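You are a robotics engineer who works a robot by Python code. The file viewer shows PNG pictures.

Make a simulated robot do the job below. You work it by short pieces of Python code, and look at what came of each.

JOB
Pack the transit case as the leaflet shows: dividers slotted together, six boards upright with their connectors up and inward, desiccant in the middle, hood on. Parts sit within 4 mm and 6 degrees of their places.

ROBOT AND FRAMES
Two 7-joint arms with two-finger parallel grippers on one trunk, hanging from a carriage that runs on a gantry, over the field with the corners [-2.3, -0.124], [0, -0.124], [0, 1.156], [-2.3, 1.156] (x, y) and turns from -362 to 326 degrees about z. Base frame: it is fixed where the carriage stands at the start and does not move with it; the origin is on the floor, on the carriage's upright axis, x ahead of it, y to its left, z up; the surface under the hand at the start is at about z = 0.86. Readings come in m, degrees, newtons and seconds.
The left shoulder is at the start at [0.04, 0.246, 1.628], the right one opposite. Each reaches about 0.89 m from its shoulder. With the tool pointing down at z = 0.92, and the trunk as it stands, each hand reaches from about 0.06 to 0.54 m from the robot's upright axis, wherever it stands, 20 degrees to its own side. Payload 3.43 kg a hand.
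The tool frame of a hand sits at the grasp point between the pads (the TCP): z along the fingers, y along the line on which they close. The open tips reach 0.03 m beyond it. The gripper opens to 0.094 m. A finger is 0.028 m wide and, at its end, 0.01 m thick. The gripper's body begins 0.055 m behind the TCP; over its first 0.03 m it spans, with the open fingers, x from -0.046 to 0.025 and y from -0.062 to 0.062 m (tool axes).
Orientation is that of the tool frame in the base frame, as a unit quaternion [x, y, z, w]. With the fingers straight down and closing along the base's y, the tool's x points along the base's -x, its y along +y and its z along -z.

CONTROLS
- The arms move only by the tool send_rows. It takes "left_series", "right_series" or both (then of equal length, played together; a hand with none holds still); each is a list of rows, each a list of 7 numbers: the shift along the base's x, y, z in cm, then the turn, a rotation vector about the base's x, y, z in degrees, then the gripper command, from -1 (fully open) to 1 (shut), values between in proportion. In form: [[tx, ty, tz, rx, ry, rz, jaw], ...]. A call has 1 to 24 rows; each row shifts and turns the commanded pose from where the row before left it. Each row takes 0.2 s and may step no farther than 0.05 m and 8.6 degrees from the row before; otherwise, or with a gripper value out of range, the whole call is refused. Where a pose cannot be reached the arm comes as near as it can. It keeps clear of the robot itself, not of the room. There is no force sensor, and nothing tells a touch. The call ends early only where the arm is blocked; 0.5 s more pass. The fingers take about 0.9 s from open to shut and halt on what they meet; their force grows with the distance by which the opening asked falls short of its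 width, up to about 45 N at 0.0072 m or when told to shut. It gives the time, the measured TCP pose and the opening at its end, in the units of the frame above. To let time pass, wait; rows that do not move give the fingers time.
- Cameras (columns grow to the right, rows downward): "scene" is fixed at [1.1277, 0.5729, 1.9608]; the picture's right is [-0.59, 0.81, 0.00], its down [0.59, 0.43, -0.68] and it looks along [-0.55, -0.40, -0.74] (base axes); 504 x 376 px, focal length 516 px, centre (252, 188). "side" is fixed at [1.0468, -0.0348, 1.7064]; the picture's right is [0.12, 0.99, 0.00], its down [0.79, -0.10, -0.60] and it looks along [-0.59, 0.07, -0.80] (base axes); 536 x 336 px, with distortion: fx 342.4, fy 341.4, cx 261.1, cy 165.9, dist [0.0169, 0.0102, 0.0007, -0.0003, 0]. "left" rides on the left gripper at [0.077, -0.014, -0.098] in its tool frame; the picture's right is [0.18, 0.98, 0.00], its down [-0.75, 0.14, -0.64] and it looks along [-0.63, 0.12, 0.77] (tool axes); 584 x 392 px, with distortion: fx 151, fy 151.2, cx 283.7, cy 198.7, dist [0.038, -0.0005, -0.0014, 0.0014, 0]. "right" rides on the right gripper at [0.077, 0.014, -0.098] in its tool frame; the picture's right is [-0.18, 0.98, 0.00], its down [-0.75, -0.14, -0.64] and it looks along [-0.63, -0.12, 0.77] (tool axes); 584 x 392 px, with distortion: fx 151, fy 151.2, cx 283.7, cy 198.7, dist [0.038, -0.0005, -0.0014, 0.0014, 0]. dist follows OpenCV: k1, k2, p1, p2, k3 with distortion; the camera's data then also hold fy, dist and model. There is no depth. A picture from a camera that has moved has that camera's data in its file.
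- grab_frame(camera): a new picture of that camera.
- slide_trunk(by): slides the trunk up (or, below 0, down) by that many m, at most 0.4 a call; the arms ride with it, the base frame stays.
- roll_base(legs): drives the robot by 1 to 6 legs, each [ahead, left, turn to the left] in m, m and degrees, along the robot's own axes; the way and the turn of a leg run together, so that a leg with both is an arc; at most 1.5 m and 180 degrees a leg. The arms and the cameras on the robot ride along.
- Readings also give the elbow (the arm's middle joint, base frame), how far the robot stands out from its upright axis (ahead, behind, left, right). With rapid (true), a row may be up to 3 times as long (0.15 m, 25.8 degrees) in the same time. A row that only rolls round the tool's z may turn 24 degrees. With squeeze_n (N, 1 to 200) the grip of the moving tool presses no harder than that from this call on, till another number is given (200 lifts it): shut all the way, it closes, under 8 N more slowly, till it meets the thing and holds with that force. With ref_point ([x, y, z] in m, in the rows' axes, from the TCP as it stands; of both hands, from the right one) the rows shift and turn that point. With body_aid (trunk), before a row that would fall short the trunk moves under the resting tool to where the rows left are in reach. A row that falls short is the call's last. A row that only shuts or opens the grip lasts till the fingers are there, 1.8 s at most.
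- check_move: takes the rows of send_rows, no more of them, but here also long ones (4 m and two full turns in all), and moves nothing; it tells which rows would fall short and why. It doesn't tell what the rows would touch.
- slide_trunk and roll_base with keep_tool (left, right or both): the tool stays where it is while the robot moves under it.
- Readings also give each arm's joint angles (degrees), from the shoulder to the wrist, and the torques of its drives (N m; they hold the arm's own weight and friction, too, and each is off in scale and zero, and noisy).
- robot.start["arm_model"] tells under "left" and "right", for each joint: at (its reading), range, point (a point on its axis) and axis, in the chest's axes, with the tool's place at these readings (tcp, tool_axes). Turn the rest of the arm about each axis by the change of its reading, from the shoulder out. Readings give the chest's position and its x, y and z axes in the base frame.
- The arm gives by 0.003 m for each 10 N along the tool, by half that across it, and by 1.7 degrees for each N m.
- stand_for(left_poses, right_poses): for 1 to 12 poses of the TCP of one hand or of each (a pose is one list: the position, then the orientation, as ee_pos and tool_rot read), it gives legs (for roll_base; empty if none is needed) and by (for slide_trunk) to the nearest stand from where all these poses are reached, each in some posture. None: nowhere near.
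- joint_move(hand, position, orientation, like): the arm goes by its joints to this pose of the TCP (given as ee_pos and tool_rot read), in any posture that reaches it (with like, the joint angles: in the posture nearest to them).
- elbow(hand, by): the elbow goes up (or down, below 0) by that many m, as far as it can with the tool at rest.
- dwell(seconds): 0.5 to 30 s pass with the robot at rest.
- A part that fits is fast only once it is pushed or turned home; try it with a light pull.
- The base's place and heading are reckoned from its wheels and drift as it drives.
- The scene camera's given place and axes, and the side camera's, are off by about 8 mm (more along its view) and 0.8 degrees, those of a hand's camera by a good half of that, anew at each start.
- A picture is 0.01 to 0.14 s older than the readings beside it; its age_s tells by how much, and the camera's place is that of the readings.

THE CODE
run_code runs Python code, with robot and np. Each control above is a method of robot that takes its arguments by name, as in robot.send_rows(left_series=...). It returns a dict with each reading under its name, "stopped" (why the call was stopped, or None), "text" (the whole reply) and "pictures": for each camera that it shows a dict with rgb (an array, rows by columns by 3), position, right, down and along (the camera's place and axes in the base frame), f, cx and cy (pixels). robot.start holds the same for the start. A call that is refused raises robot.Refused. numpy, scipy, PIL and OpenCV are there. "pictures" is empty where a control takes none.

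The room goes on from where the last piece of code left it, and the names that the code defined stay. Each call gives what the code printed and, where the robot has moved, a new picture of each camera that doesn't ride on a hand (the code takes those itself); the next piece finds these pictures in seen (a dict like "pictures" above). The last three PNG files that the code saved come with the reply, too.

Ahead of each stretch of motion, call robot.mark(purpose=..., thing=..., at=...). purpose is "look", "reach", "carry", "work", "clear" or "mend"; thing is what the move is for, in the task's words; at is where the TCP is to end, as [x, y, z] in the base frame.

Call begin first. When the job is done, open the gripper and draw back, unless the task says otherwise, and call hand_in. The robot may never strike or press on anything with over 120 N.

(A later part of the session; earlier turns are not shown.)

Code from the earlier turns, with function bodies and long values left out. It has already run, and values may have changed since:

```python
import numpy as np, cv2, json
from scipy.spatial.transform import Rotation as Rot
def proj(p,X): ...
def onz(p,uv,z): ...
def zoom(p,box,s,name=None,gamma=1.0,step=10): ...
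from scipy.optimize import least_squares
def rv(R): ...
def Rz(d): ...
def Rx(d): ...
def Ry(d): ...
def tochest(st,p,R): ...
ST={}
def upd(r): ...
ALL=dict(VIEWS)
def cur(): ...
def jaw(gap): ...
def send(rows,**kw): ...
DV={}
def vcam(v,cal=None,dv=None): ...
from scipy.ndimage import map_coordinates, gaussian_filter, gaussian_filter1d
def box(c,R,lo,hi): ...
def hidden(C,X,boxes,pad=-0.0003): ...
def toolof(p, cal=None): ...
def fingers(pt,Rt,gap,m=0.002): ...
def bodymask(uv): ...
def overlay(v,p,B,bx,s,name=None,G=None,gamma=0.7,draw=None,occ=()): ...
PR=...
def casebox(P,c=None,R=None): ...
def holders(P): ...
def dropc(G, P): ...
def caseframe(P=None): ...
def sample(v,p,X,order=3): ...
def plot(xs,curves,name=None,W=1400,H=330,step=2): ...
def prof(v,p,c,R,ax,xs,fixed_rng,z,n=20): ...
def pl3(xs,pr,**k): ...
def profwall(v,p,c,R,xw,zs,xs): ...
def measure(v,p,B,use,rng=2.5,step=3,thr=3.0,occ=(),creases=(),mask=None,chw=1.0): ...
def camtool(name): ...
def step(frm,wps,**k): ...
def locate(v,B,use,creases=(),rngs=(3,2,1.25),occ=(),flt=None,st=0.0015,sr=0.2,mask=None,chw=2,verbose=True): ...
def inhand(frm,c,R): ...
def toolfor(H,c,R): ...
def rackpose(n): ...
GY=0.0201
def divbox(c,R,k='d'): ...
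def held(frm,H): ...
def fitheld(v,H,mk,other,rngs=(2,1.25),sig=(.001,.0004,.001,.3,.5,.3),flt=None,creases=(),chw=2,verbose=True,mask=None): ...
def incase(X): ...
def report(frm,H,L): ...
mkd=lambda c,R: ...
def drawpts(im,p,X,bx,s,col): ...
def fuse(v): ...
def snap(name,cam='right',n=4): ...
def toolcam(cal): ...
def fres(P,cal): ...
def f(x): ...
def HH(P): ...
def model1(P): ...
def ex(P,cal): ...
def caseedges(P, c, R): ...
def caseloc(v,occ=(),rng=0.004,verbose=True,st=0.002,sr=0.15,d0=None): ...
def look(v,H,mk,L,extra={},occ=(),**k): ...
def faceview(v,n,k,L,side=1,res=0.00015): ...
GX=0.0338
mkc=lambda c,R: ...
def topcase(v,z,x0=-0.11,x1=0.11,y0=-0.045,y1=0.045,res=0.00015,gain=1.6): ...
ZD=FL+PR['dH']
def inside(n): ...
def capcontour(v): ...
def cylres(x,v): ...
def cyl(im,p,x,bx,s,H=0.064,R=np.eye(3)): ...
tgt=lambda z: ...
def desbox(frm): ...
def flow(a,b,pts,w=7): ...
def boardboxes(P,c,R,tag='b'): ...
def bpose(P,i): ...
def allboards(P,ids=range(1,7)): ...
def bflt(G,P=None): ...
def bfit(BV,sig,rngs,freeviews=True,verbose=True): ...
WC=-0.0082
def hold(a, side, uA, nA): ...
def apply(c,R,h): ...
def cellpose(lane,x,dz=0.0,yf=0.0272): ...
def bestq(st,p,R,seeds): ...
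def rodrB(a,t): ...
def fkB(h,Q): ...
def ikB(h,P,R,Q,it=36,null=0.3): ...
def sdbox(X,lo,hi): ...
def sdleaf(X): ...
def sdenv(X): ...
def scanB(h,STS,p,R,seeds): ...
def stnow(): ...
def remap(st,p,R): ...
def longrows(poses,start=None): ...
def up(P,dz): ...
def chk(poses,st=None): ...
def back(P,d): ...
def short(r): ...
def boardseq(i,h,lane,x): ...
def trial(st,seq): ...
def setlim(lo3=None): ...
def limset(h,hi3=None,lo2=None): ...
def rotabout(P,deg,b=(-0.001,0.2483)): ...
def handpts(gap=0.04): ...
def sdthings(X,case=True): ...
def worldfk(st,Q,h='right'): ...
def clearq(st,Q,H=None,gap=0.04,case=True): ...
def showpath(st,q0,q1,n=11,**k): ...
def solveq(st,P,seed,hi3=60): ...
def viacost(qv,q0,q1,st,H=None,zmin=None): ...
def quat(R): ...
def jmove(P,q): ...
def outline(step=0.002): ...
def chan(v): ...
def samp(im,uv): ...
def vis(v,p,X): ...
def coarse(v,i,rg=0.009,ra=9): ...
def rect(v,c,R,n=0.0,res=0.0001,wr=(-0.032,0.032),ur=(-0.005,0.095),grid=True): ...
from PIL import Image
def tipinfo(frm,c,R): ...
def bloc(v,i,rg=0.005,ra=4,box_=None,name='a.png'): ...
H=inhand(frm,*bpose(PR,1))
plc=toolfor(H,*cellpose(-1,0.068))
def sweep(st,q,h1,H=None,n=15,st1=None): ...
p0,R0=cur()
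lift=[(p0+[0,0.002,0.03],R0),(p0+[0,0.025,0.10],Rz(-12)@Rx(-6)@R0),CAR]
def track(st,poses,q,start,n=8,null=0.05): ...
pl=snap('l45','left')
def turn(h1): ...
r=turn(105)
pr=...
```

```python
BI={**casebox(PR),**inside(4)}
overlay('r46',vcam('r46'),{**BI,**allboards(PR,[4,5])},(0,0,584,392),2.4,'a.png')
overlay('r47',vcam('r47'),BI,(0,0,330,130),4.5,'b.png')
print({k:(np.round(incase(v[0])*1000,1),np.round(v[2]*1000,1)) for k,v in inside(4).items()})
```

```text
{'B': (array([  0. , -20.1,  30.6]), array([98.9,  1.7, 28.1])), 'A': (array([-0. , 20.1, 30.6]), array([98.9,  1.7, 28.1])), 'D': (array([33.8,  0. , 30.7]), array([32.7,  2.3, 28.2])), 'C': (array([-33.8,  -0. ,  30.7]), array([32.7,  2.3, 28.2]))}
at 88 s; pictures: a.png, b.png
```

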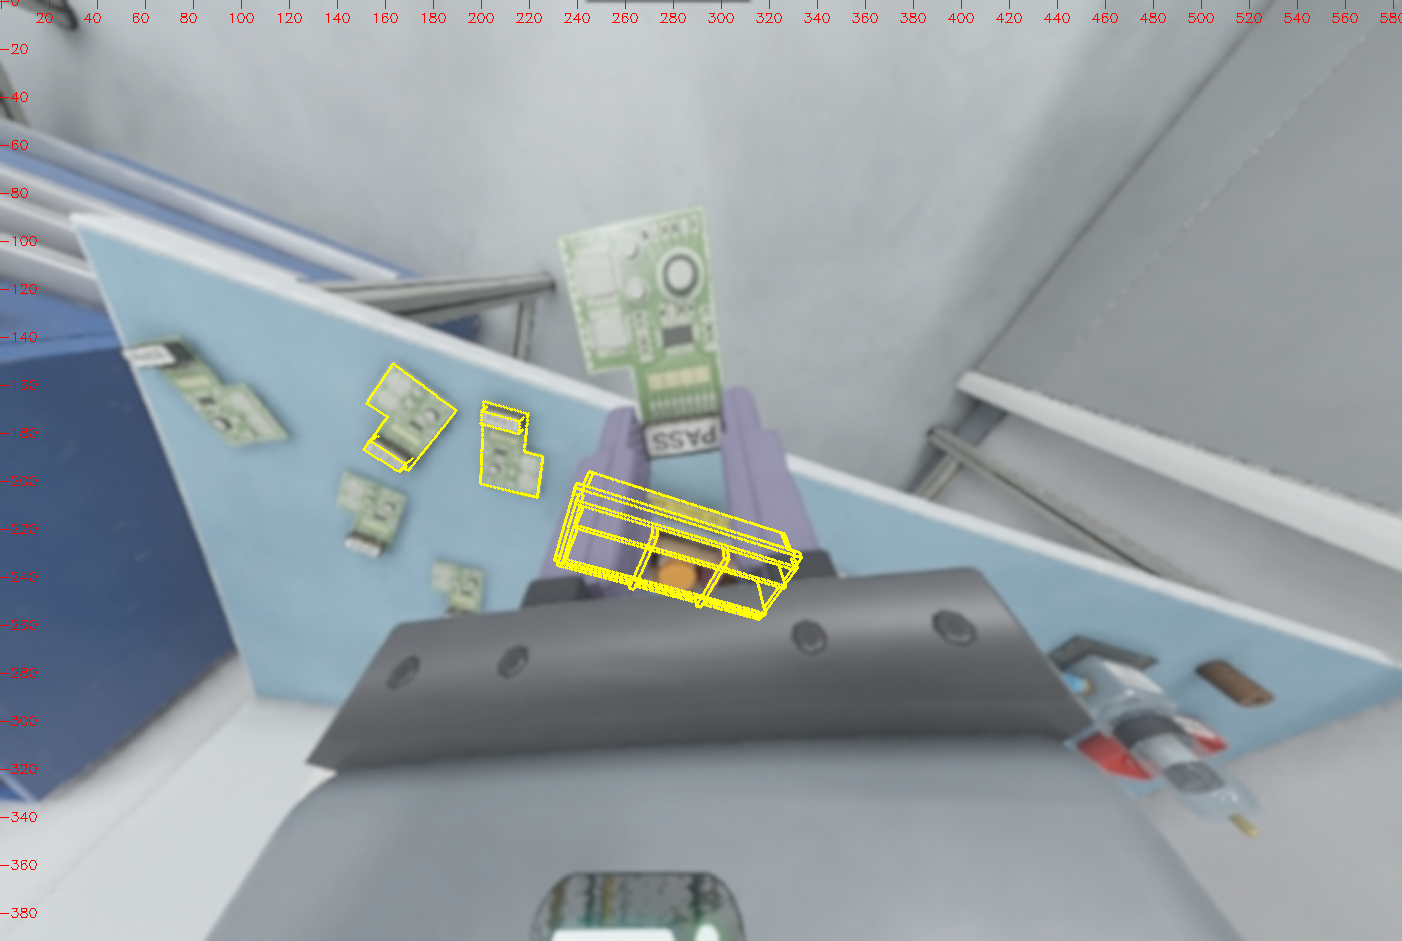

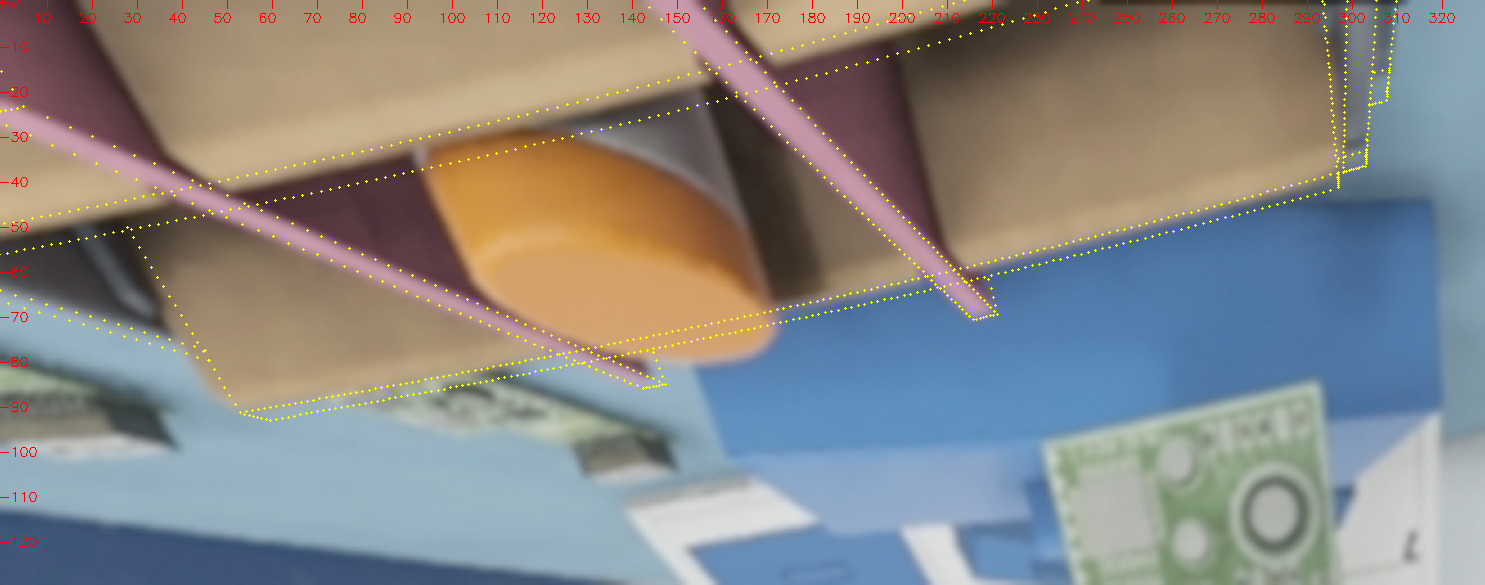

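```python
DT=0.0020; CT=0.0022
def segs(side):
    # edges in the case frame seen from the side 'side' (+1: camera at +y): (a,b,weight)
    s=side; z=ZD; S=[]
    for x0,x1 in((-0.094,-0.039),(-0.029,0.029),(0.039,0.094)):
        S.append(((x0,s*(GY-DT),z),(x1,s*(GY-DT),z),'nl')); S.append(((x0,-s*(GY+DT),z),(x1,-s*(GY+DT),z),'fl'))
    for x in(-GX,GX):
        for e in(-CT,CT): S.append(((x+e,-0.016,z),(x+e,0.016,z),'ct')); S.append(((x+e,-s*0.024,z),(x+e,-s*0.031,z),'ct'))
        for e in(-CT,CT): S.append(((x+e,-s*(GY-DT),0.025),(x+e,-s*(GY-DT),z-0.003),'cv'))
        S.append(((x-0.001,-s*PR['cL'],z),(x+0.001,-s*PR['cL'],z),'ce'))
    L,W,Hh,l=PR['kL'],PR['kW'],PR['kH'],PR['lw']
    for e in(-1,1):
        S.append(((e*PR['dL'],-s*(GY-DT),0.05),(e*PR['dL'],-s*(GY-DT),z-0.003),'de'))
        S.append(((e*L,-W+0.003,Hh),(e*L,W-0.003,Hh),'rim'))
    S.append(((-L+0.003,s*(W-PR['kw']),Hh),(L-0.003,s*(W-PR['kw']),Hh),'nrim'))
    S.append(((-L+0.003,-s*W,Hh),(L-0.003,-s*W,Hh),'frim'))
    return S
def occl(extra=()):
    c,R=caseframe(); return list(casebox(PR).values())+list(inside(4).values())+[box(c,R,(-0.0165,-0.0165,0.003),(0.0165,0.0165,0.068))]+list(extra)
def segloc(v,S,frame,occ,drift=0.004,d0=None,st=0.0009,sr=0.12,rg=(0.005,0.006,0.002),name='a.png',bx=None,verbose=True,step_=0.002,sz=None):
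    c,R=frame; X=[];T=[];ID=[]
    for k,(a,b,t) in enumerate(S):
        a=np.array(a);b=np.array(b); l=np.linalg.norm(b-a)
        for f in np.linspace(0,1,max(2,int(l/step_)+1)): X.append(c+R@(a+f*(b-a))); T.append(R@(b-a)/l); ID.append(k)
    X,T,ID=map(np.array,(X,T,ID)); dp=np.zeros(6) if d0 is None else np.array(d0); p=vcam(v,None,dp); uv=proj(p,X); hh,ww=ALL[v]['rgb'].shape[:2]
    ok=(uv[:,0]>4)&(uv[:,0]<ww-5)&(uv[:,1]>4)&~bodymask(uv)&~hidden(p['position'],X,occ,-0.0006)&~hidden(p['position'],X,fingers(*toolof(p),ALL[v]['gap']),0.001)
    X,T,ID,uv=X[ok],T[ok],ID[ok],uv[ok]; tg=proj(p,X+T*1e-4)-uv; n=np.c_[-tg[:,1],tg[:,0]]; n/=np.linalg.norm(n,axis=1,keepdims=True)
    im=np.sqrt(ALL[v]['rgb'].astype(float)/255)*160 if 0 else ALL[v]['rgb'].astype(float)
    ch=[im.mean(2),1.3*(im[...,0]-im[...,2]),1.3*(im[...,1]-0.5*(im[...,0]+im[...,2]))]
    from scipy.ndimage import gaussian_filter
    GX_=[gaussian_filter(a,0.7,order=(0,1)) for a in ch]; GY_=[gaussian_filter(a,0.7,order=(1,0)) for a in ch]
    resp=lambda u: np.sqrt(sum((samp(a,u)*n[:,0]+samp(b,u)*n[:,1])**2 for a,b in zip(GX_,GY_)))
    rad=p['position'][:2]-np.array([-0.001,0.2483]); dd=np.array([-rad[1],rad[0],0,0,0,1.0])/np.linalg.norm(rad)
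    C=np.diag([st,st,sz or st,*[np.radians(sr)]*3])**2+drift**2*np.outer(dd,dd); Li=np.linalg.cholesky(np.linalg.inv(C)).T
    J=np.stack([(proj(vcam(v,None,dp+e*1e-4),X)-uv)/1e-4 for e in np.eye(6)],-1)
    Dg=np.stack(np.meshgrid(*[np.arange(-r,r+1e-6,0.0005) for r in rg],indexing='ij'),-1).reshape(-1,3); D6=np.c_[Dg,Dg@np.linalg.solve(C[:3,:3],C[:3,3:])]
    cnt=np.bincount(ID,minlength=len(S)); wg=np.minimum(1,10/cnt[ID])
    sc=(np.tanh(resp(uv[None]+np.einsum('nij,kj->kni',J,D6))/20)*wg).sum(1)-0.3*((D6@Li.T)**2).sum(1); d=dp+D6[sc.argmax()]
    for r_ in(1.75,1.0):
        u=proj(vcam(v,None,d),X); ss=np.arange(-r_-.25,r_+.26,0.25); Rr=gaussian_filter1d(resp(u[None]+ss[:,None,None]*n[None]),1.0,axis=0,mode='nearest'); k=Rr.argmax(0); i=np.arange(len(X))
        good=(k>0)&(k<len(ss)-1)&(Rr[k,i]>4); k=np.clip(k,1,len(ss)-2); a,b,cc=Rr[k-1,i],Rr[k,i],Rr[k+1,i]
        m=u+n*(ss[k]+0.125*(a-cc)/np.minimum(a-2*b+cc,-1e-6)*good)[:,None]; cnt=np.bincount(ID[good],minlength=len(S)); w=good*np.minimum(1,b/10)*np.sqrt(np.minimum(1,2.5/np.maximum(cnt[ID],1)))
        def f(d):
            e=((proj(vcam(v,None,d),X)-m)*n).sum(1)/0.5
            return np.r_[w*np.sign(e)*np.sqrt(2*np.log1p(e*e/2)),Li@(d-dp)]
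        r=least_squares(f,d,x_scale=0.001); d=r.x
    DV[v]=d; e=((proj(vcam(v),X)-m)*n).sum(1)
    if verbose: print(v,'dv',np.round(d[:3]*1000,1),np.round(np.degrees(d[3:]),2),'sd',np.round(np.sqrt(np.diag(np.linalg.inv(r.jac.T@r.jac)))[:3]*1000,1),'good %d/%d'%(good.sum(),len(X)),'res',[(S[j][2],round(float(np.median(e[good&(ID==j)])),1)) for j in range(len(S)) if cnt[j]>1])
    u=proj(vcam(v),X)
    if name:
        lo=np.maximum(u.min(0)-15,0).astype(int); hi=np.minimum(u.max(0)+15,[ww,hh]).astype(int)
        if bx: lo,hi=np.array(bx[:2]),np.array(bx[2:])
        s=min(1500/(hi[0]-lo[0]),1000/(hi[1]-lo[1])); img=cv2.resize(((ALL[v]['rgb'][lo[1]:hi[1],lo[0]:hi[0]]/255)**0.75*255).astype(np.uint8),None,fx=s,fy=s,interpolation=cv2.INTER_CUBIC)
        for q in u: cv2.circle(img,tuple(np.round((q-lo+0.5)*s).astype(int).tolist()),2,(255,255,0),-1)
        for q in m[good]: cv2.circle(img,tuple(np.round((q-lo+0.5)*s).astype(int).tolist()),1,(255,0,0),-1)
        Image.fromarray(img).save(name)
    return camtool(v)
def bocc(frm,H): return list(boardboxes({**PR,'bT':0.002},*held(frm,H)).values())
def brep(frm,H):
    c,R=held(frm,H); P=[c+R@[w,u,0] for w,u in((-PR['bW'],0),(PR['bW'],0),(0,0.084))]; print('foot corners, top (case mm)',np.round(incase(P)*1000,1).tolist())
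frm=segloc('r47',segs(1),caseframe(),occl(bocc(camtool('r47'),H))); brep(frm,H)
DV['r46']=np.zeros(6); P_=dict(PR)
for i in(4,5): coarse('r46',i,0.006,2)
PR.update(P_)
```

```text
r47 dv [ 0.4 -3.3 -0.4] [-0.04  0.08 -0.23] sd [0.3 0.3 0.3] good 216/251 res [('nl', 0.0), ('fl', 0.8), ('nl', 0.1), ('fl', 0.4), ('nl', -0.3), ('fl', 0.2), ('ct', 0.5), ('ct', -0.1), ('ct', 0.1), ('ct', -0.6), ('ce', 0.2), ('ct', 0.0), ('ct', -0.3), ('ct', 0.1), ('ct', 0.1), ('cv', 1.1), ('de', 0.5), ('de', 0.7), ('rim', 0.5)]
foot corners, top (case mm) [[93.0, -30.6, 80.4], [40.6, -30.2, 80.6], [67.1, -30.4, 164.5]]
coarse r46 4 31.0 [0.5 3.3 0. ] 1.0
coarse r46 5 26.0 [1.6 2.  0. ] 1.0
at 88 s; pictures: a.png
```

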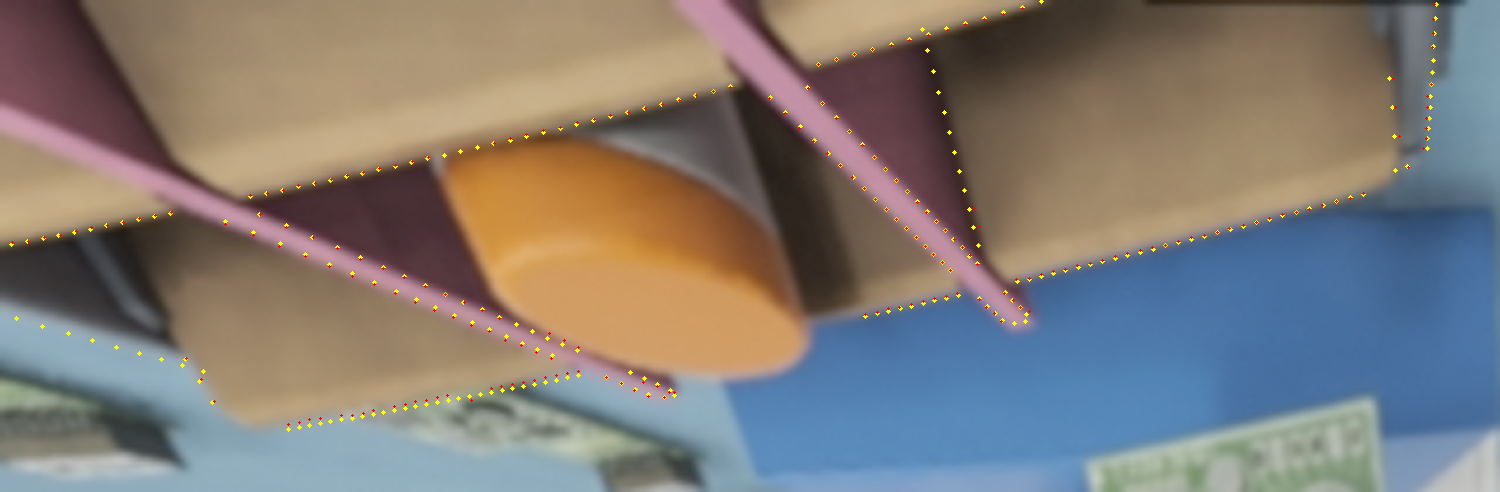

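```python
def seat(v0,v,H,verbose=True):
    # change of the held board between two hand pictures, by aligning the board's face
    p0=vcam(v0); p=vcam(v); f0=toolof(p0); f1=toolof(p)
    G=np.array([(w,u,0.0005) for w in np.arange(-0.024,0.0245,0.0007) for u in np.arange(0.002,0.064,0.0007) if (u<0.0445 or w<0.0075)])
    from scipy.ndimage import gaussian_filter
    def prep(v):
        a=np.log(ALL[v]['rgb'].astype(float)[...,[0,2]].mean(2)+8); return gaussian_filter(a,0.6)-gaussian_filter(a,2.5)
    c,R=held(f0,H); ok=vis(v0,p0,c+G@R.T); G=G[ok]; t=samp(prep(v0),proj(p0,c+G@R.T)); t=t/t.std(); im=prep(v); piv=np.array([WC,0.075,0.006])
    def Hd(d):
        Rr=Rot.from_rotvec(d[3:]).as_matrix(); return H[0]+H[1]@(d[:3]+piv-Rr@piv),H[1]@Rr
    def f(d):
        c,R=held(f1,Hd(d)); s=samp(im,proj(p,c+G@R.T)); return np.r_[(s/s.std()-t)*0.7,d[:3]/[0.0003,0.0007,0.0003],d[3:]/np.radians([3,0.3,0.7])]
    r=least_squares(f,np.zeros(6),x_scale=[.001]*3+[.01]*3,diff_step=None)
    if verbose: print('seat change mm',np.round(r.x[:3]*1000,2),'deg',np.round(np.degrees(r.x[3:]),2),'rms %.2f'%np.sqrt(np.mean(r.fun[:-6]**2)))
    return Hd(r.x)
for v in('r45','r46','r47'): H2=seat('r44',v,H)
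brep(frm,H2)
snap('d52','side'); overlay('d52',vcam('d52'),{**boardboxes(PR,*held(frm,H)),**inside(4)},(245,130,305,215),11,'a.png'); zoom(ALL['d52'],(245,130,305,215),11,'b.png')
```

```text
seat change mm [-0.01 -0.06  0.18] deg [ 0.04 -0.63 -0.03] rms 0.27
seat change mm [ 0.07  0.02 -0.04] deg [-0.2  -0.53 -0.08] rms 0.35
seat change mm [ 0.1  -0.18  0.28] deg [ 0.36 -0.5   0.04] rms 0.38
foot corners, top (case mm) [[92.8, -31.0, 80.2], [40.4, -30.1, 80.5], [67.0, -30.0, 164.3]]
at 88 s; pictures: a.png, b.png
```

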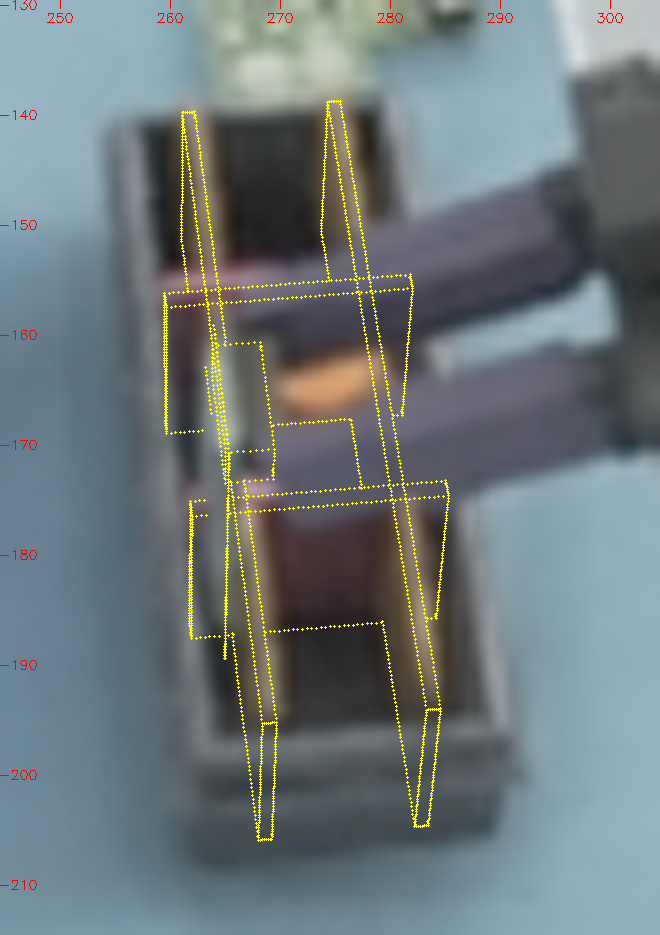

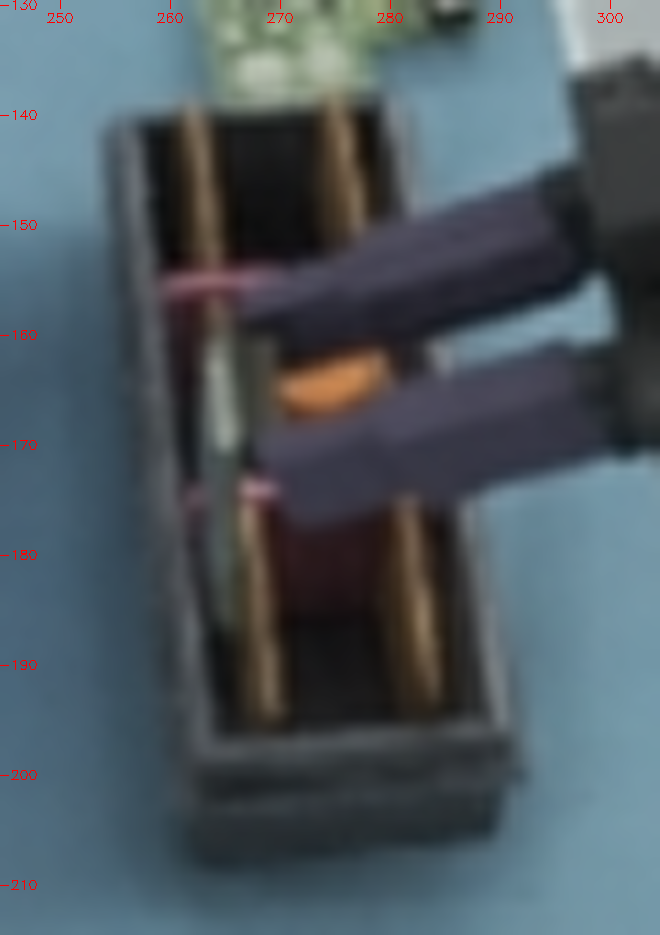

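```python
H=(H[0],H[1]@Ry(-0.3))
ent=toolfor(H,*cellpose(-1,0.0683,0.060,0.0279))
step(frm,[ent],v=0.012); snap('r48'); frm=segloc('r48',segs(1),caseframe(),occl(bocc(ent,H)),drift=0.001,d0=DV['r47'],rg=(0.003,0.003,0.002)); brep(frm,H)
```

```text
n 2 asked [  0.8   2.6 -17.9] read [ -0.3   4.1 -17.6] pos [0.5511 0.0759 1.009 ] rot err [ 0.09 -0.1   0.13] gap 0.0299 q [-15.5, 57.4, -86.8, 59.1, -54.3, 13.5, -83.9] tq [-7.13, 15.65, -3.78, 0.11, -1.85, 0.03, 0.12]
r48 dv [ 0.7 -3.1  0. ] [-0.07  0.16 -0.28] sd [0.3 0.4 0.3] good 218/306 res [('nl', 0.1), ('fl', 0.5), ('nl', 0.0), ('fl', 0.2), ('nl', 0.0), ('fl', 0.2), ('ct', 0.8), ('ct', 0.0), ('ct', 0.2), ('ct', -0.4), ('ct', 0.1), ('ct', 0.0), ('cv', 1.0), ('de', 0.3), ('rim', -0.2), ('de', 0.2), ('rim', 0.5)]
foot corners, top (case mm) [[93.9, -27.1, 62.3], [41.4, -27.0, 62.4], [67.7, -27.2, 146.4]]
at 89 s; pictures: scene, side, a.png
```

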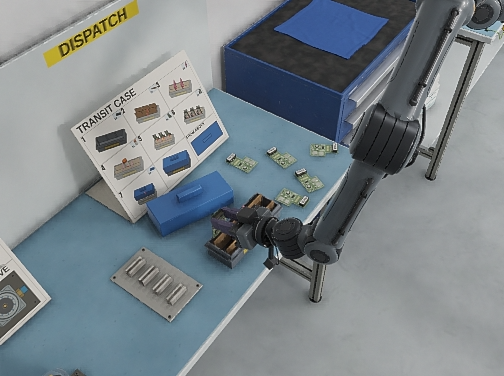

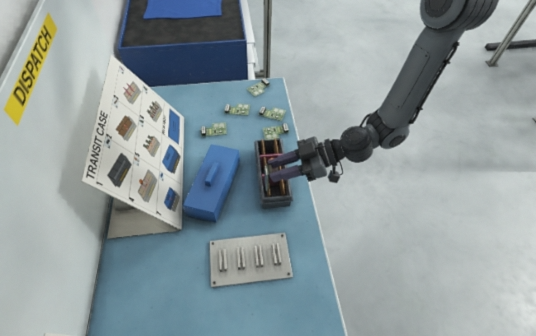

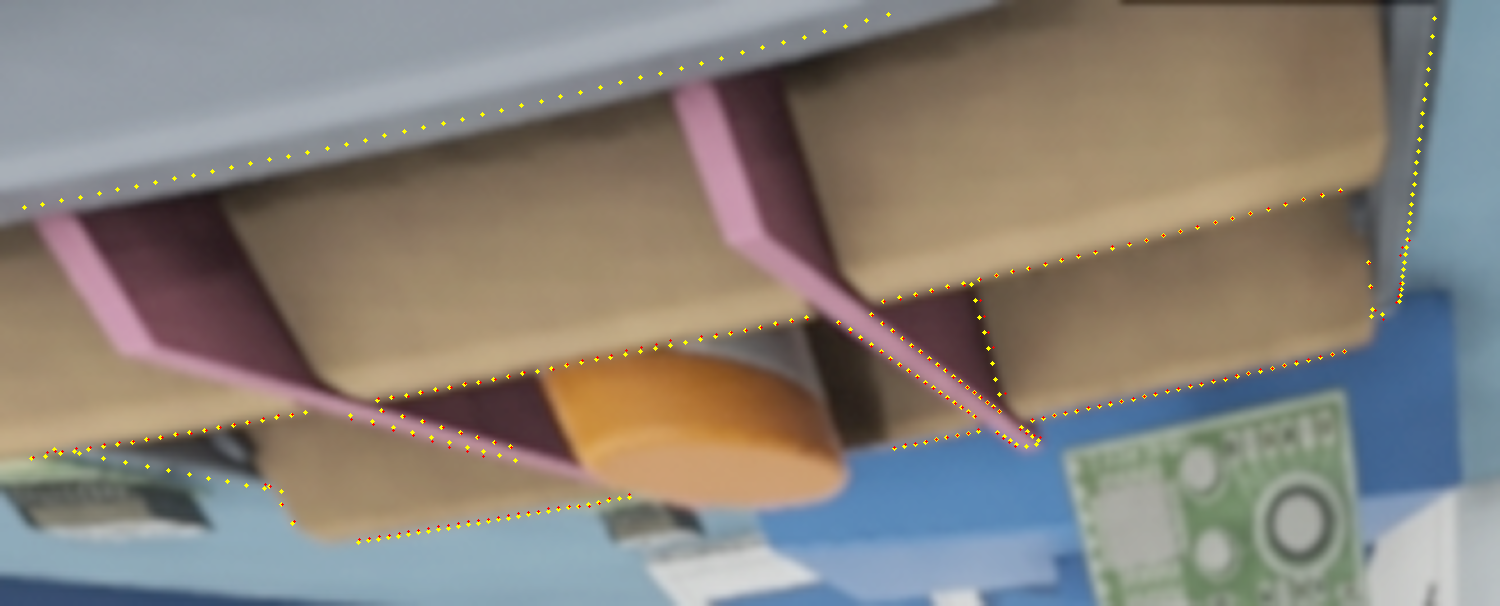

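```python
w1=toolfor(H,*cellpose(-1,0.0683,0.035,0.0276)); w2=toolfor(H,*cellpose(-1,0.0683,0.003,0.0273))
step(frm,[w1,w2],v=0.011); pr=snap('r49'); H2=seat('r44','r49',H)
DV['r49']=DV['r48'].copy(); overlay('r49',vcam('r49'),{**casebox(PR),**inside(4),**boardboxes(PR,*held(camtool('r49'),H))},(0,0,400,200),3.8,'a.png'); brep(camtool('r49'),H)
```

```text
n 7 asked [  0.5  -0.1 -56.9] read [  1.2  -2.  -58.3] pos [0.5523 0.0739 0.9507] rot err [-0.31 -0.41  0.83] gap 0.0299 q [-10.7, 39.5, -95.9, 28.9, -55.8, 25.3, -90.8] tq [-7.63, 13.9, -2.59, -1.29, -1.86, -0.1, 0.12]
seat change mm [-0.21  1.13  0.  ] deg [-26.84  -0.46  -3.45] rms 0.87
foot corners, top (case mm) [[95.0, -28.7, 5.1], [42.5, -29.1, 4.9], [68.4, -28.4, 89.0]]
at 91 s; pictures: scene, side, a.png
```

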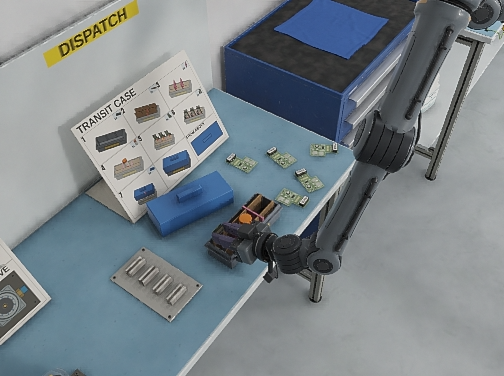

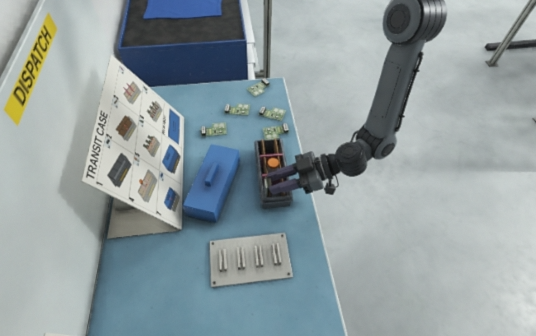

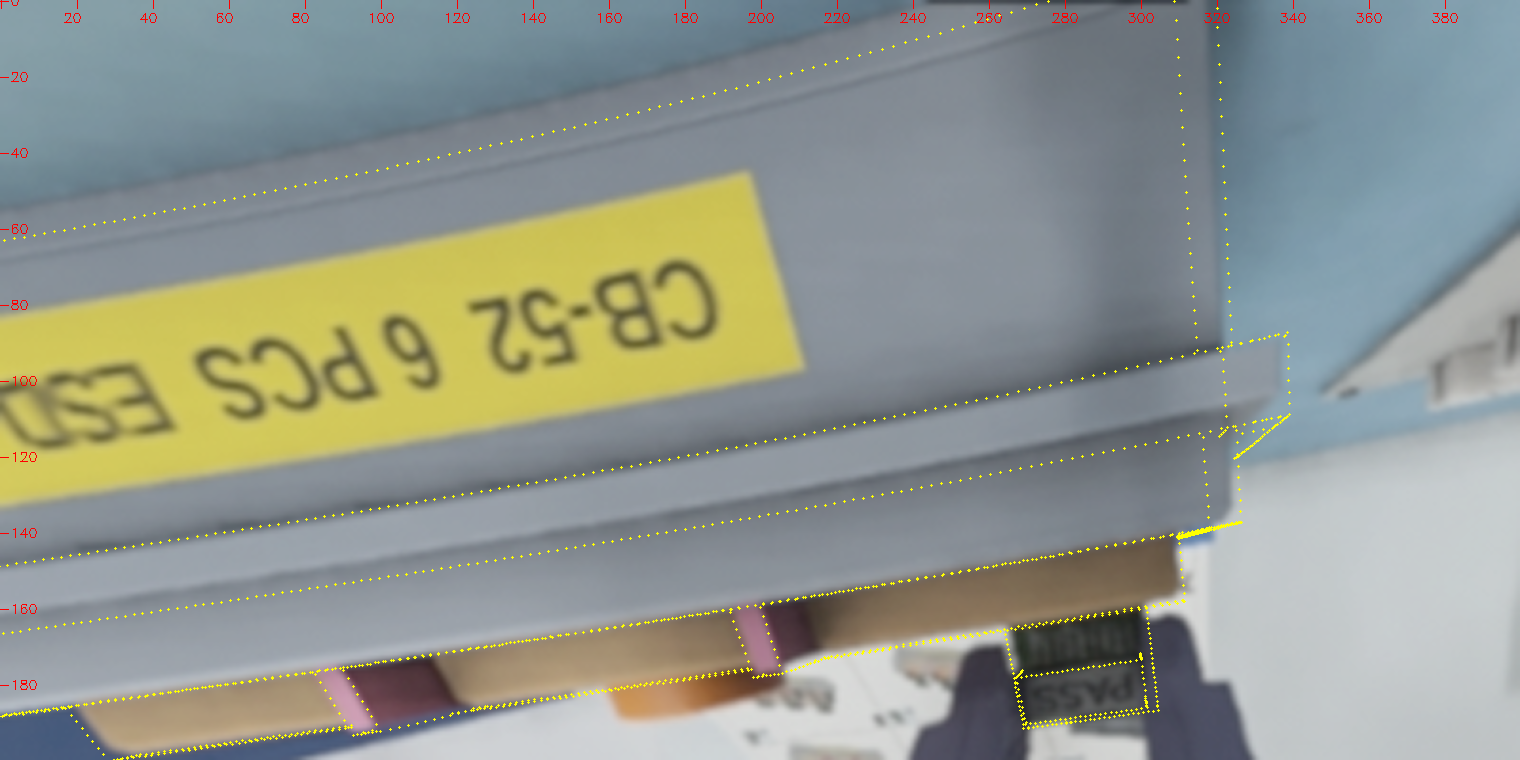

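```python
def segs_low(s):
    S=[]
    for x in(-GX,GX):
        for e in(-CT,CT): S.append(((x+e,s*PR['cL'],0.051),(x+e,s*PR['cL'],ZD-0.0015),'cend'))
    for x0,x1 in((-0.094,-0.042),(-0.025,0.025),(0.042,0.094)): S.append(((x0,s*(GY+DT),ZD),(x1,s*(GY+DT),ZD),'nl'))
    for e in(-1,1):
        S.append(((e*PR['dL'],s*(GY+DT),0.051),(e*PR['dL'],s*(GY+DT),ZD-0.002),'de'))
    S.append(((-0.095,s*PR['kW'],PR['kH']),(0.095,s*PR['kW'],PR['kH']),'rim'))
    return S
frm=segloc('r49',segs_low(1),caseframe(),[],drift=0.001,d0=DV['r48'],rg=(0.002,0.002,0.0015),step_=0.001); brep(frm,H)
```

```text
r49 dv [ 0.6 -2.5  0.4] [-0.1   0.16 -0.06] sd [0.2 0.3 0.2] good 344/365 res [('cend', -0.1), ('cend', -0.3), ('cend', 0.7), ('cend', 0.4), ('nl', -0.0), ('nl', 0.3), ('nl', 0.6), ('de', -0.3), ('rim', -0.3)]
foot corners, top (case mm) [[95.4, -28.1, 5.6], [43.0, -28.7, 5.4], [68.9, -27.9, 89.5]]
at 91 s; pictures: a.png
```

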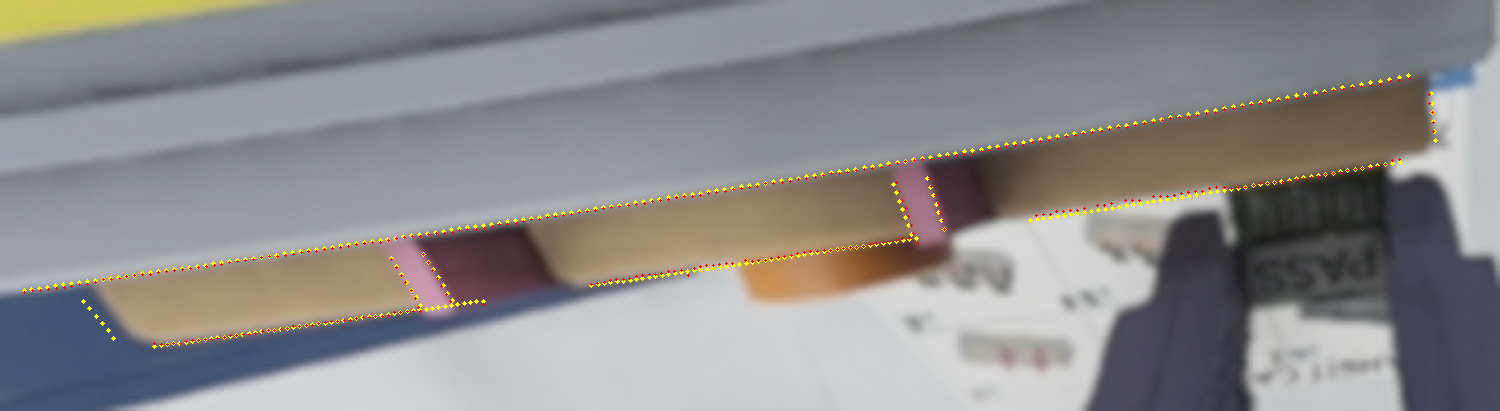

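```python
fin=toolfor(H,*cellpose(-1,0.0685,0.0,0.0270)); fin=(fin[0],frm[1])
step(frm,[fin]); snap('r50'); frm=segloc('r50',segs_low(1),caseframe(),[],drift=0.0005,d0=DV['r49'],rg=(0.002,0.002,0.0015),step_=0.001); brep(frm,H)
```

```text
n 1 asked [ 0.   0.8 -2.8] read [ 0.9  1.4 -1.7] pos [0.5532 0.0753 0.949 ] rot err [ 0.05 -0.14 -0.04] gap 0.0299 q [-10.3, 37.8, -97.8, 26.0, -55.7, 27.5, -90.9] tq [-6.28, 12.92, -2.85, -1.8, -1.92, -0.01, 0.03]
r50 dv [-0.2 -3.  -0.9] [-0.08  0.11  0.07] sd [0.2 0.3 0.2] good 348/369 res [('cend', -0.1), ('cend', -0.2), ('cend', 0.6), ('cend', 0.3), ('nl', -0.1), ('nl', 0.3), ('nl', 0.0), ('de', -0.3), ('rim', -0.3)]
foot corners, top (case mm) [[95.2, -27.5, 2.8], [42.8, -28.1, 2.6], [68.7, -27.1, 86.7]]
at 92 s; pictures: scene, side, a.png
```

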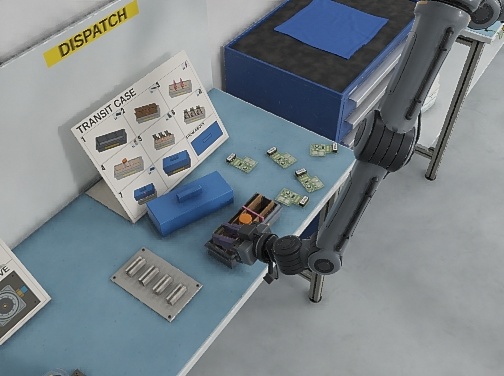

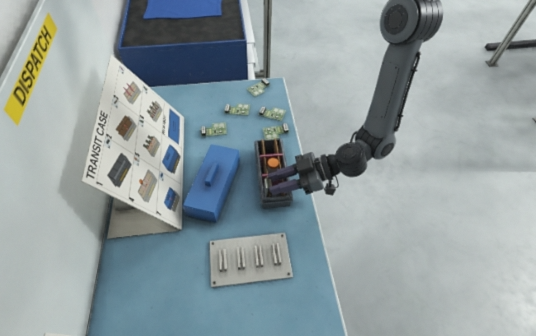

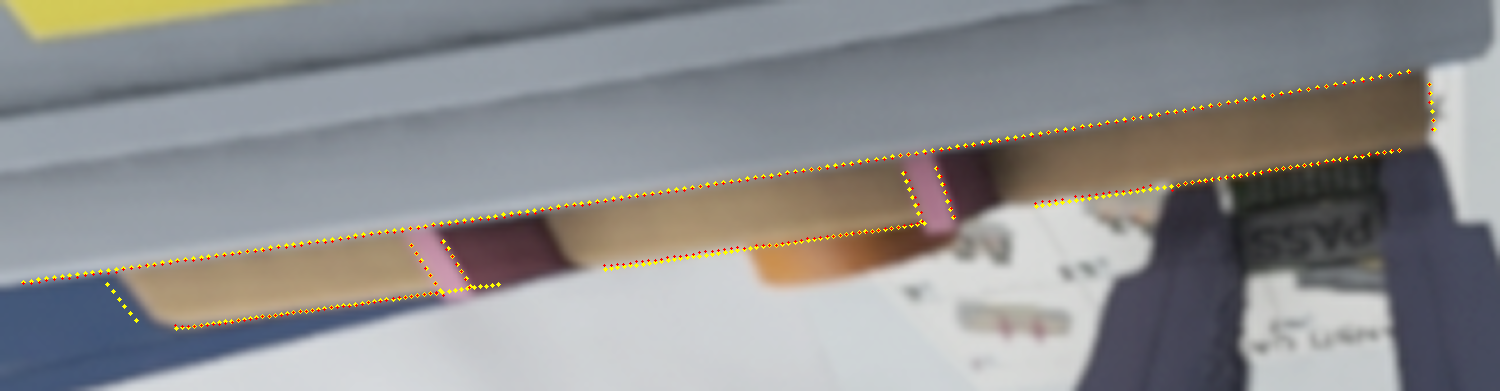

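```python
RET=up(back(cur(),0.035),0.03)
robot.mark(purpose='clear',thing='board 1',at=RET[0].tolist())
r=send([[0,0,0,0,0,0,jaw(0.044)]]); print(ST['right_finger_gap'],r['t'])
snap('r51'); snap('d53','side')
def pair(vs,bx,s,name,g=0.55):
    Image.fromarray(np.hstack([cv2.resize(((ALL[v]['rgb'][bx[1]:bx[3],bx[0]:bx[2]]/255)**g*255).astype(np.uint8),None,fx=s,fy=s,interpolation=cv2.INTER_CUBIC) for v in vs])).save(name)
pair(['r50','r51'],(245,140,325,205),10,'a.png'); zoom(ALL['d53'],(245,130,305,215),11,'b.png')
```

```text
0.0443 92.3
at 92 s; pictures: scene, side, a.png, b.png
```

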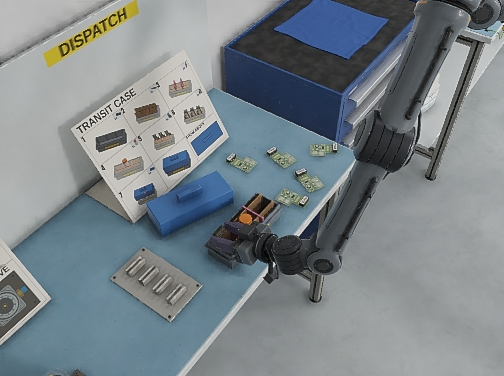

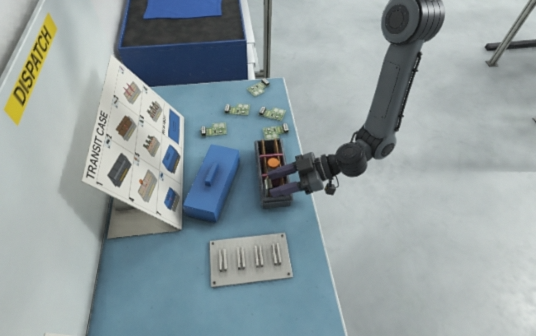

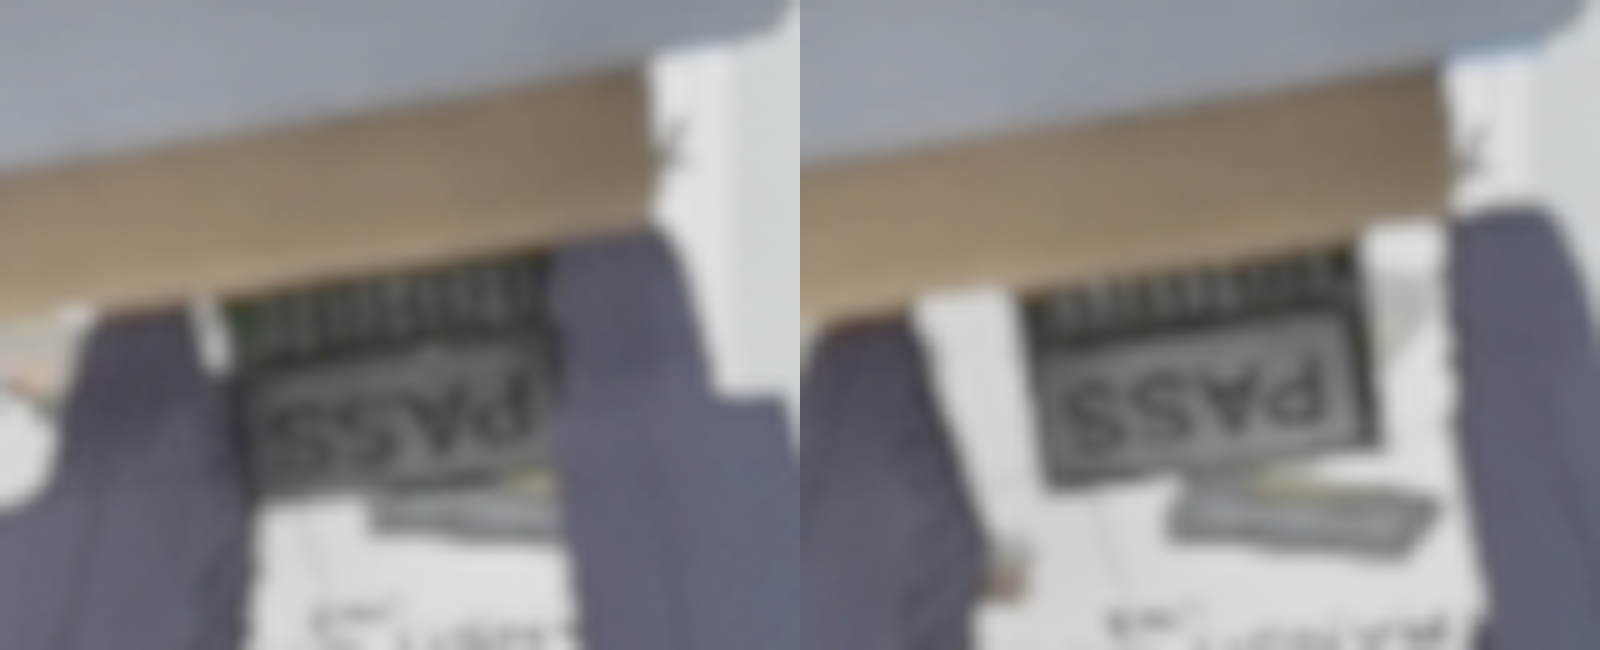

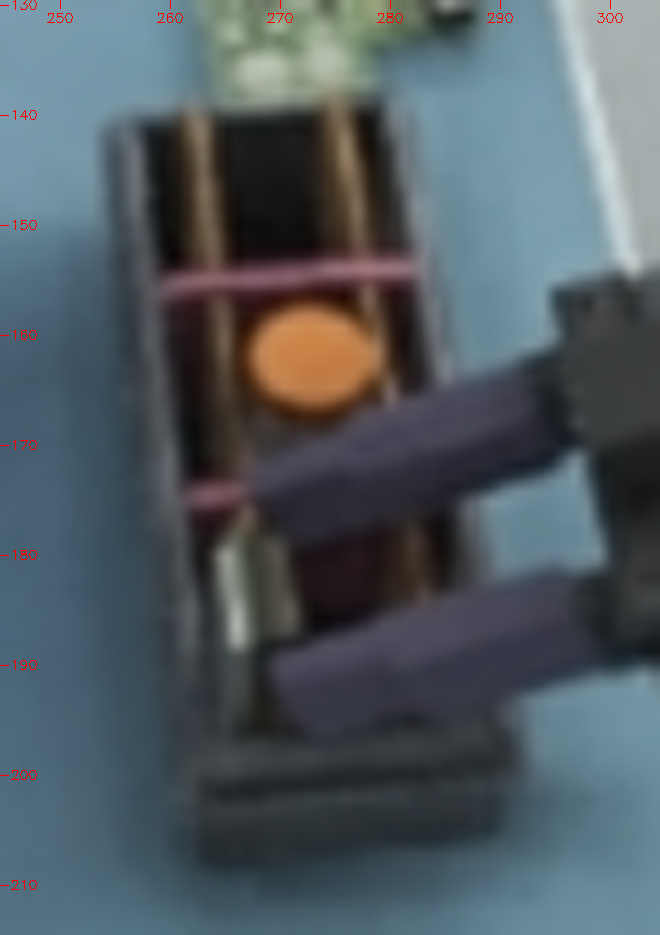

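```python
h3=hold(22,1,0.085,0.0014); pk3=apply(*bpose(PR,3),h3); B=stnow(); print(B)
for hd in(40,50,55,60):
    A=(B[0],B[1],hd,B[3]); out=[]
    for P in(pk3,up(pk3,0.05),(pk3[0]+[0,0.04,0.14],Rx(-10)@pk3[1])):
        limset('right',60,-15); pc,Rc=tochest(A,*P); q,e,m,_=ikB('right',pc[None],Rc[None],[[-25,65,-90,75,40,10,-140]]); limset('right'); out.append((np.round(q[0]).astype(int).tolist(),int(m[0]),int(1000*min(v[0] for k,v in clearq(A,q)[0].items() if k!='b3'))))
    print(hd,out)
A=(B[0],B[1],52,B[3]); p,R=cur()
CARA=(pk3[0]+[0,0.03,0.14],Rz(-15)@Rx(-8)@pk3[1]); CARB=rotabout(CARA,B[2]-A[2])
r1=up(back((p,R),0.025),0.004); w=rv(CARB[1]@R.T); r2=(p+[-0.015,0.07,0.06],Rot.from_rotvec(w*0.22).as_matrix()@R)
wps=[r1,r2,CARB]; print(CARB[0],short(chk(wps+[remap(A,*P) for P in(up(pk3,0.03),pk3,up(pk3,-0.005),up(pk3,0.04),CARA)])))
Q=track(B,wps,ST['right_joint angles'],(p,R)); print(np.round(Q[::6])); d,_=clearq(B,Q,gap=0.044); print({k:np.round(v*1000).astype(int).tolist() for k,v in d.items() if v.min()<0.05}); print(sweep(B,Q[-1],A[2]))
```

```text
(-0.001, 0.2483, np.float64(105.98632201292948), 1.5878)
40 [([-15, 64, -95, 70, 34, 10, -139], 32, 1), ([-16, 73, -96, 83, 36, 7, -143], 29, 50), ([-16, 90, -92, 113, 26, -12, -149], 22, 104)]
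50 [([-28, 56, -92, 62, 46, 9, -132], 38, 1), ([-29, 65, -95, 76, 49, 5, -135], 34, 50), ([-24, 83, -99, 108, 43, -12, -146], 26, 104)]
55 [([-33, 51, -90, 57, 50, 9, -128], 32, 1), ([-34, 60, -94, 71, 55, 5, -131], 29, 50), ([-28, 78, -101, 105, 50, -12, -143], 28, 104)]
60 [([-38, 45, -87, 50, 54, 10, -124], 27, 1), ([-39, 54, -92, 65, 59, 4, -127], 25, 50), ([-32, 73, -102, 102, 56, -13, -141], 27, 104)]
[0.4514 0.2575 1.0399] OK
[[ -11.   39.  -97.   27.  -55.   26.  -91.]
 [  -9.   45.  -95.   37.  -56.   23.  -89.]
 [ -12.   62.  -88.   67.  -48.    9.  -84.]
 [ -19.   80.  -87.   97.  -18.  -10.  -89.]
 [ -32.   79.  -96.  104.   52.  -12. -132.]]
{'env': [31, 35, 38, 41, 44, 47, 50, 54, 57, 70, 82, 87, 92, 96, 101, 106, 111, 113, 115, 120, 130, 138, 142, 147, 154], 'case': [-26, -24, -22, -20, -19, -17, -15, -14, -12, -8, -3, 1, 6, 12, 20, 28, 36, 48, 60, 68, 78, 90, 104, 118, 134]}
(array([135, 109,  86,  67,  57,  57,  57,  57,  57,  64,  70,  84,  88,  93, 107]), array([ 0.272, -0.112,  1.04 ]))
at 92 s; pictures: scene, side
```

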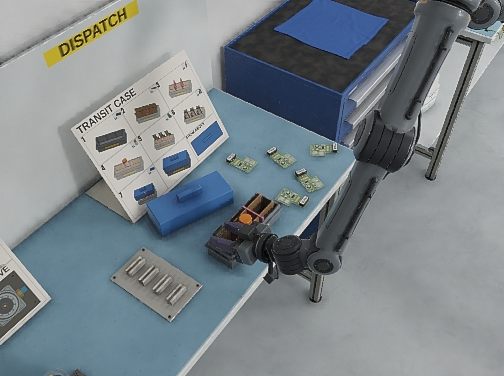

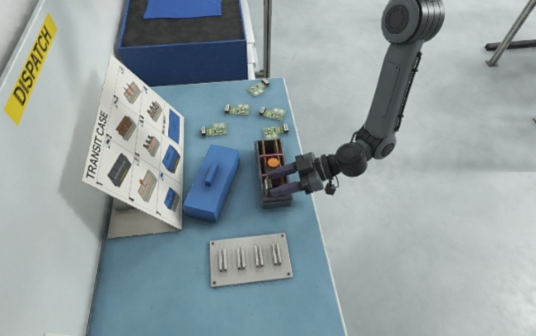

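```python
robot.mark(purpose='clear',thing='board 1',at=CARB[0].tolist())
step((p,R),wps,v=0.03,w=8,j=jaw(0.040),jspan=(0.5,0.9))
snap('r52'); snap('d54','side'); snap('s54','scene')
def placed(lane,x,lean=0.0,yf=0.0272,dz=0.0):
    c,R=cellpose(lane,x,dz,yf); return c,R@Rx(lean)
def thick(c,R,tag='b'):
    B_=boardboxes(PR,c,R,tag)
    for k in(tag+'w',tag+'t'): o,Rr,h=B_[k]; B_[k]=(o-Rr[:,2]*0.0014,Rr,np.array([h[0],h[1],0.0014]))
    return B_
overlay('d54',vcam('d54'),{**thick(*placed(-1,0.0687)),**inside(4)},(245,130,305,215),11,'a.png'); zoom(ALL['d54'],(245,130,305,215),11,'b.png'); zoom(ALL['s54'],(195,185,295,275),10,'c.png')
```

```text
n 14 asked [-101.9  182.2   90.7] read [-100.8  182.3   90.2] pos [0.4525 0.2576 1.0394] rot err [-0.32 -0.23 -0.2 ] gap 0.0403 q [-39.7, 78.7, -86.4, 104.8, 49.8, -11.4, -132.4] tq [-7.7, 11.79, -5.43, 2.35, 0.6, 0.23, 0.09]
at 96 s; pictures: scene, side, a.png, b.png, c.png
```

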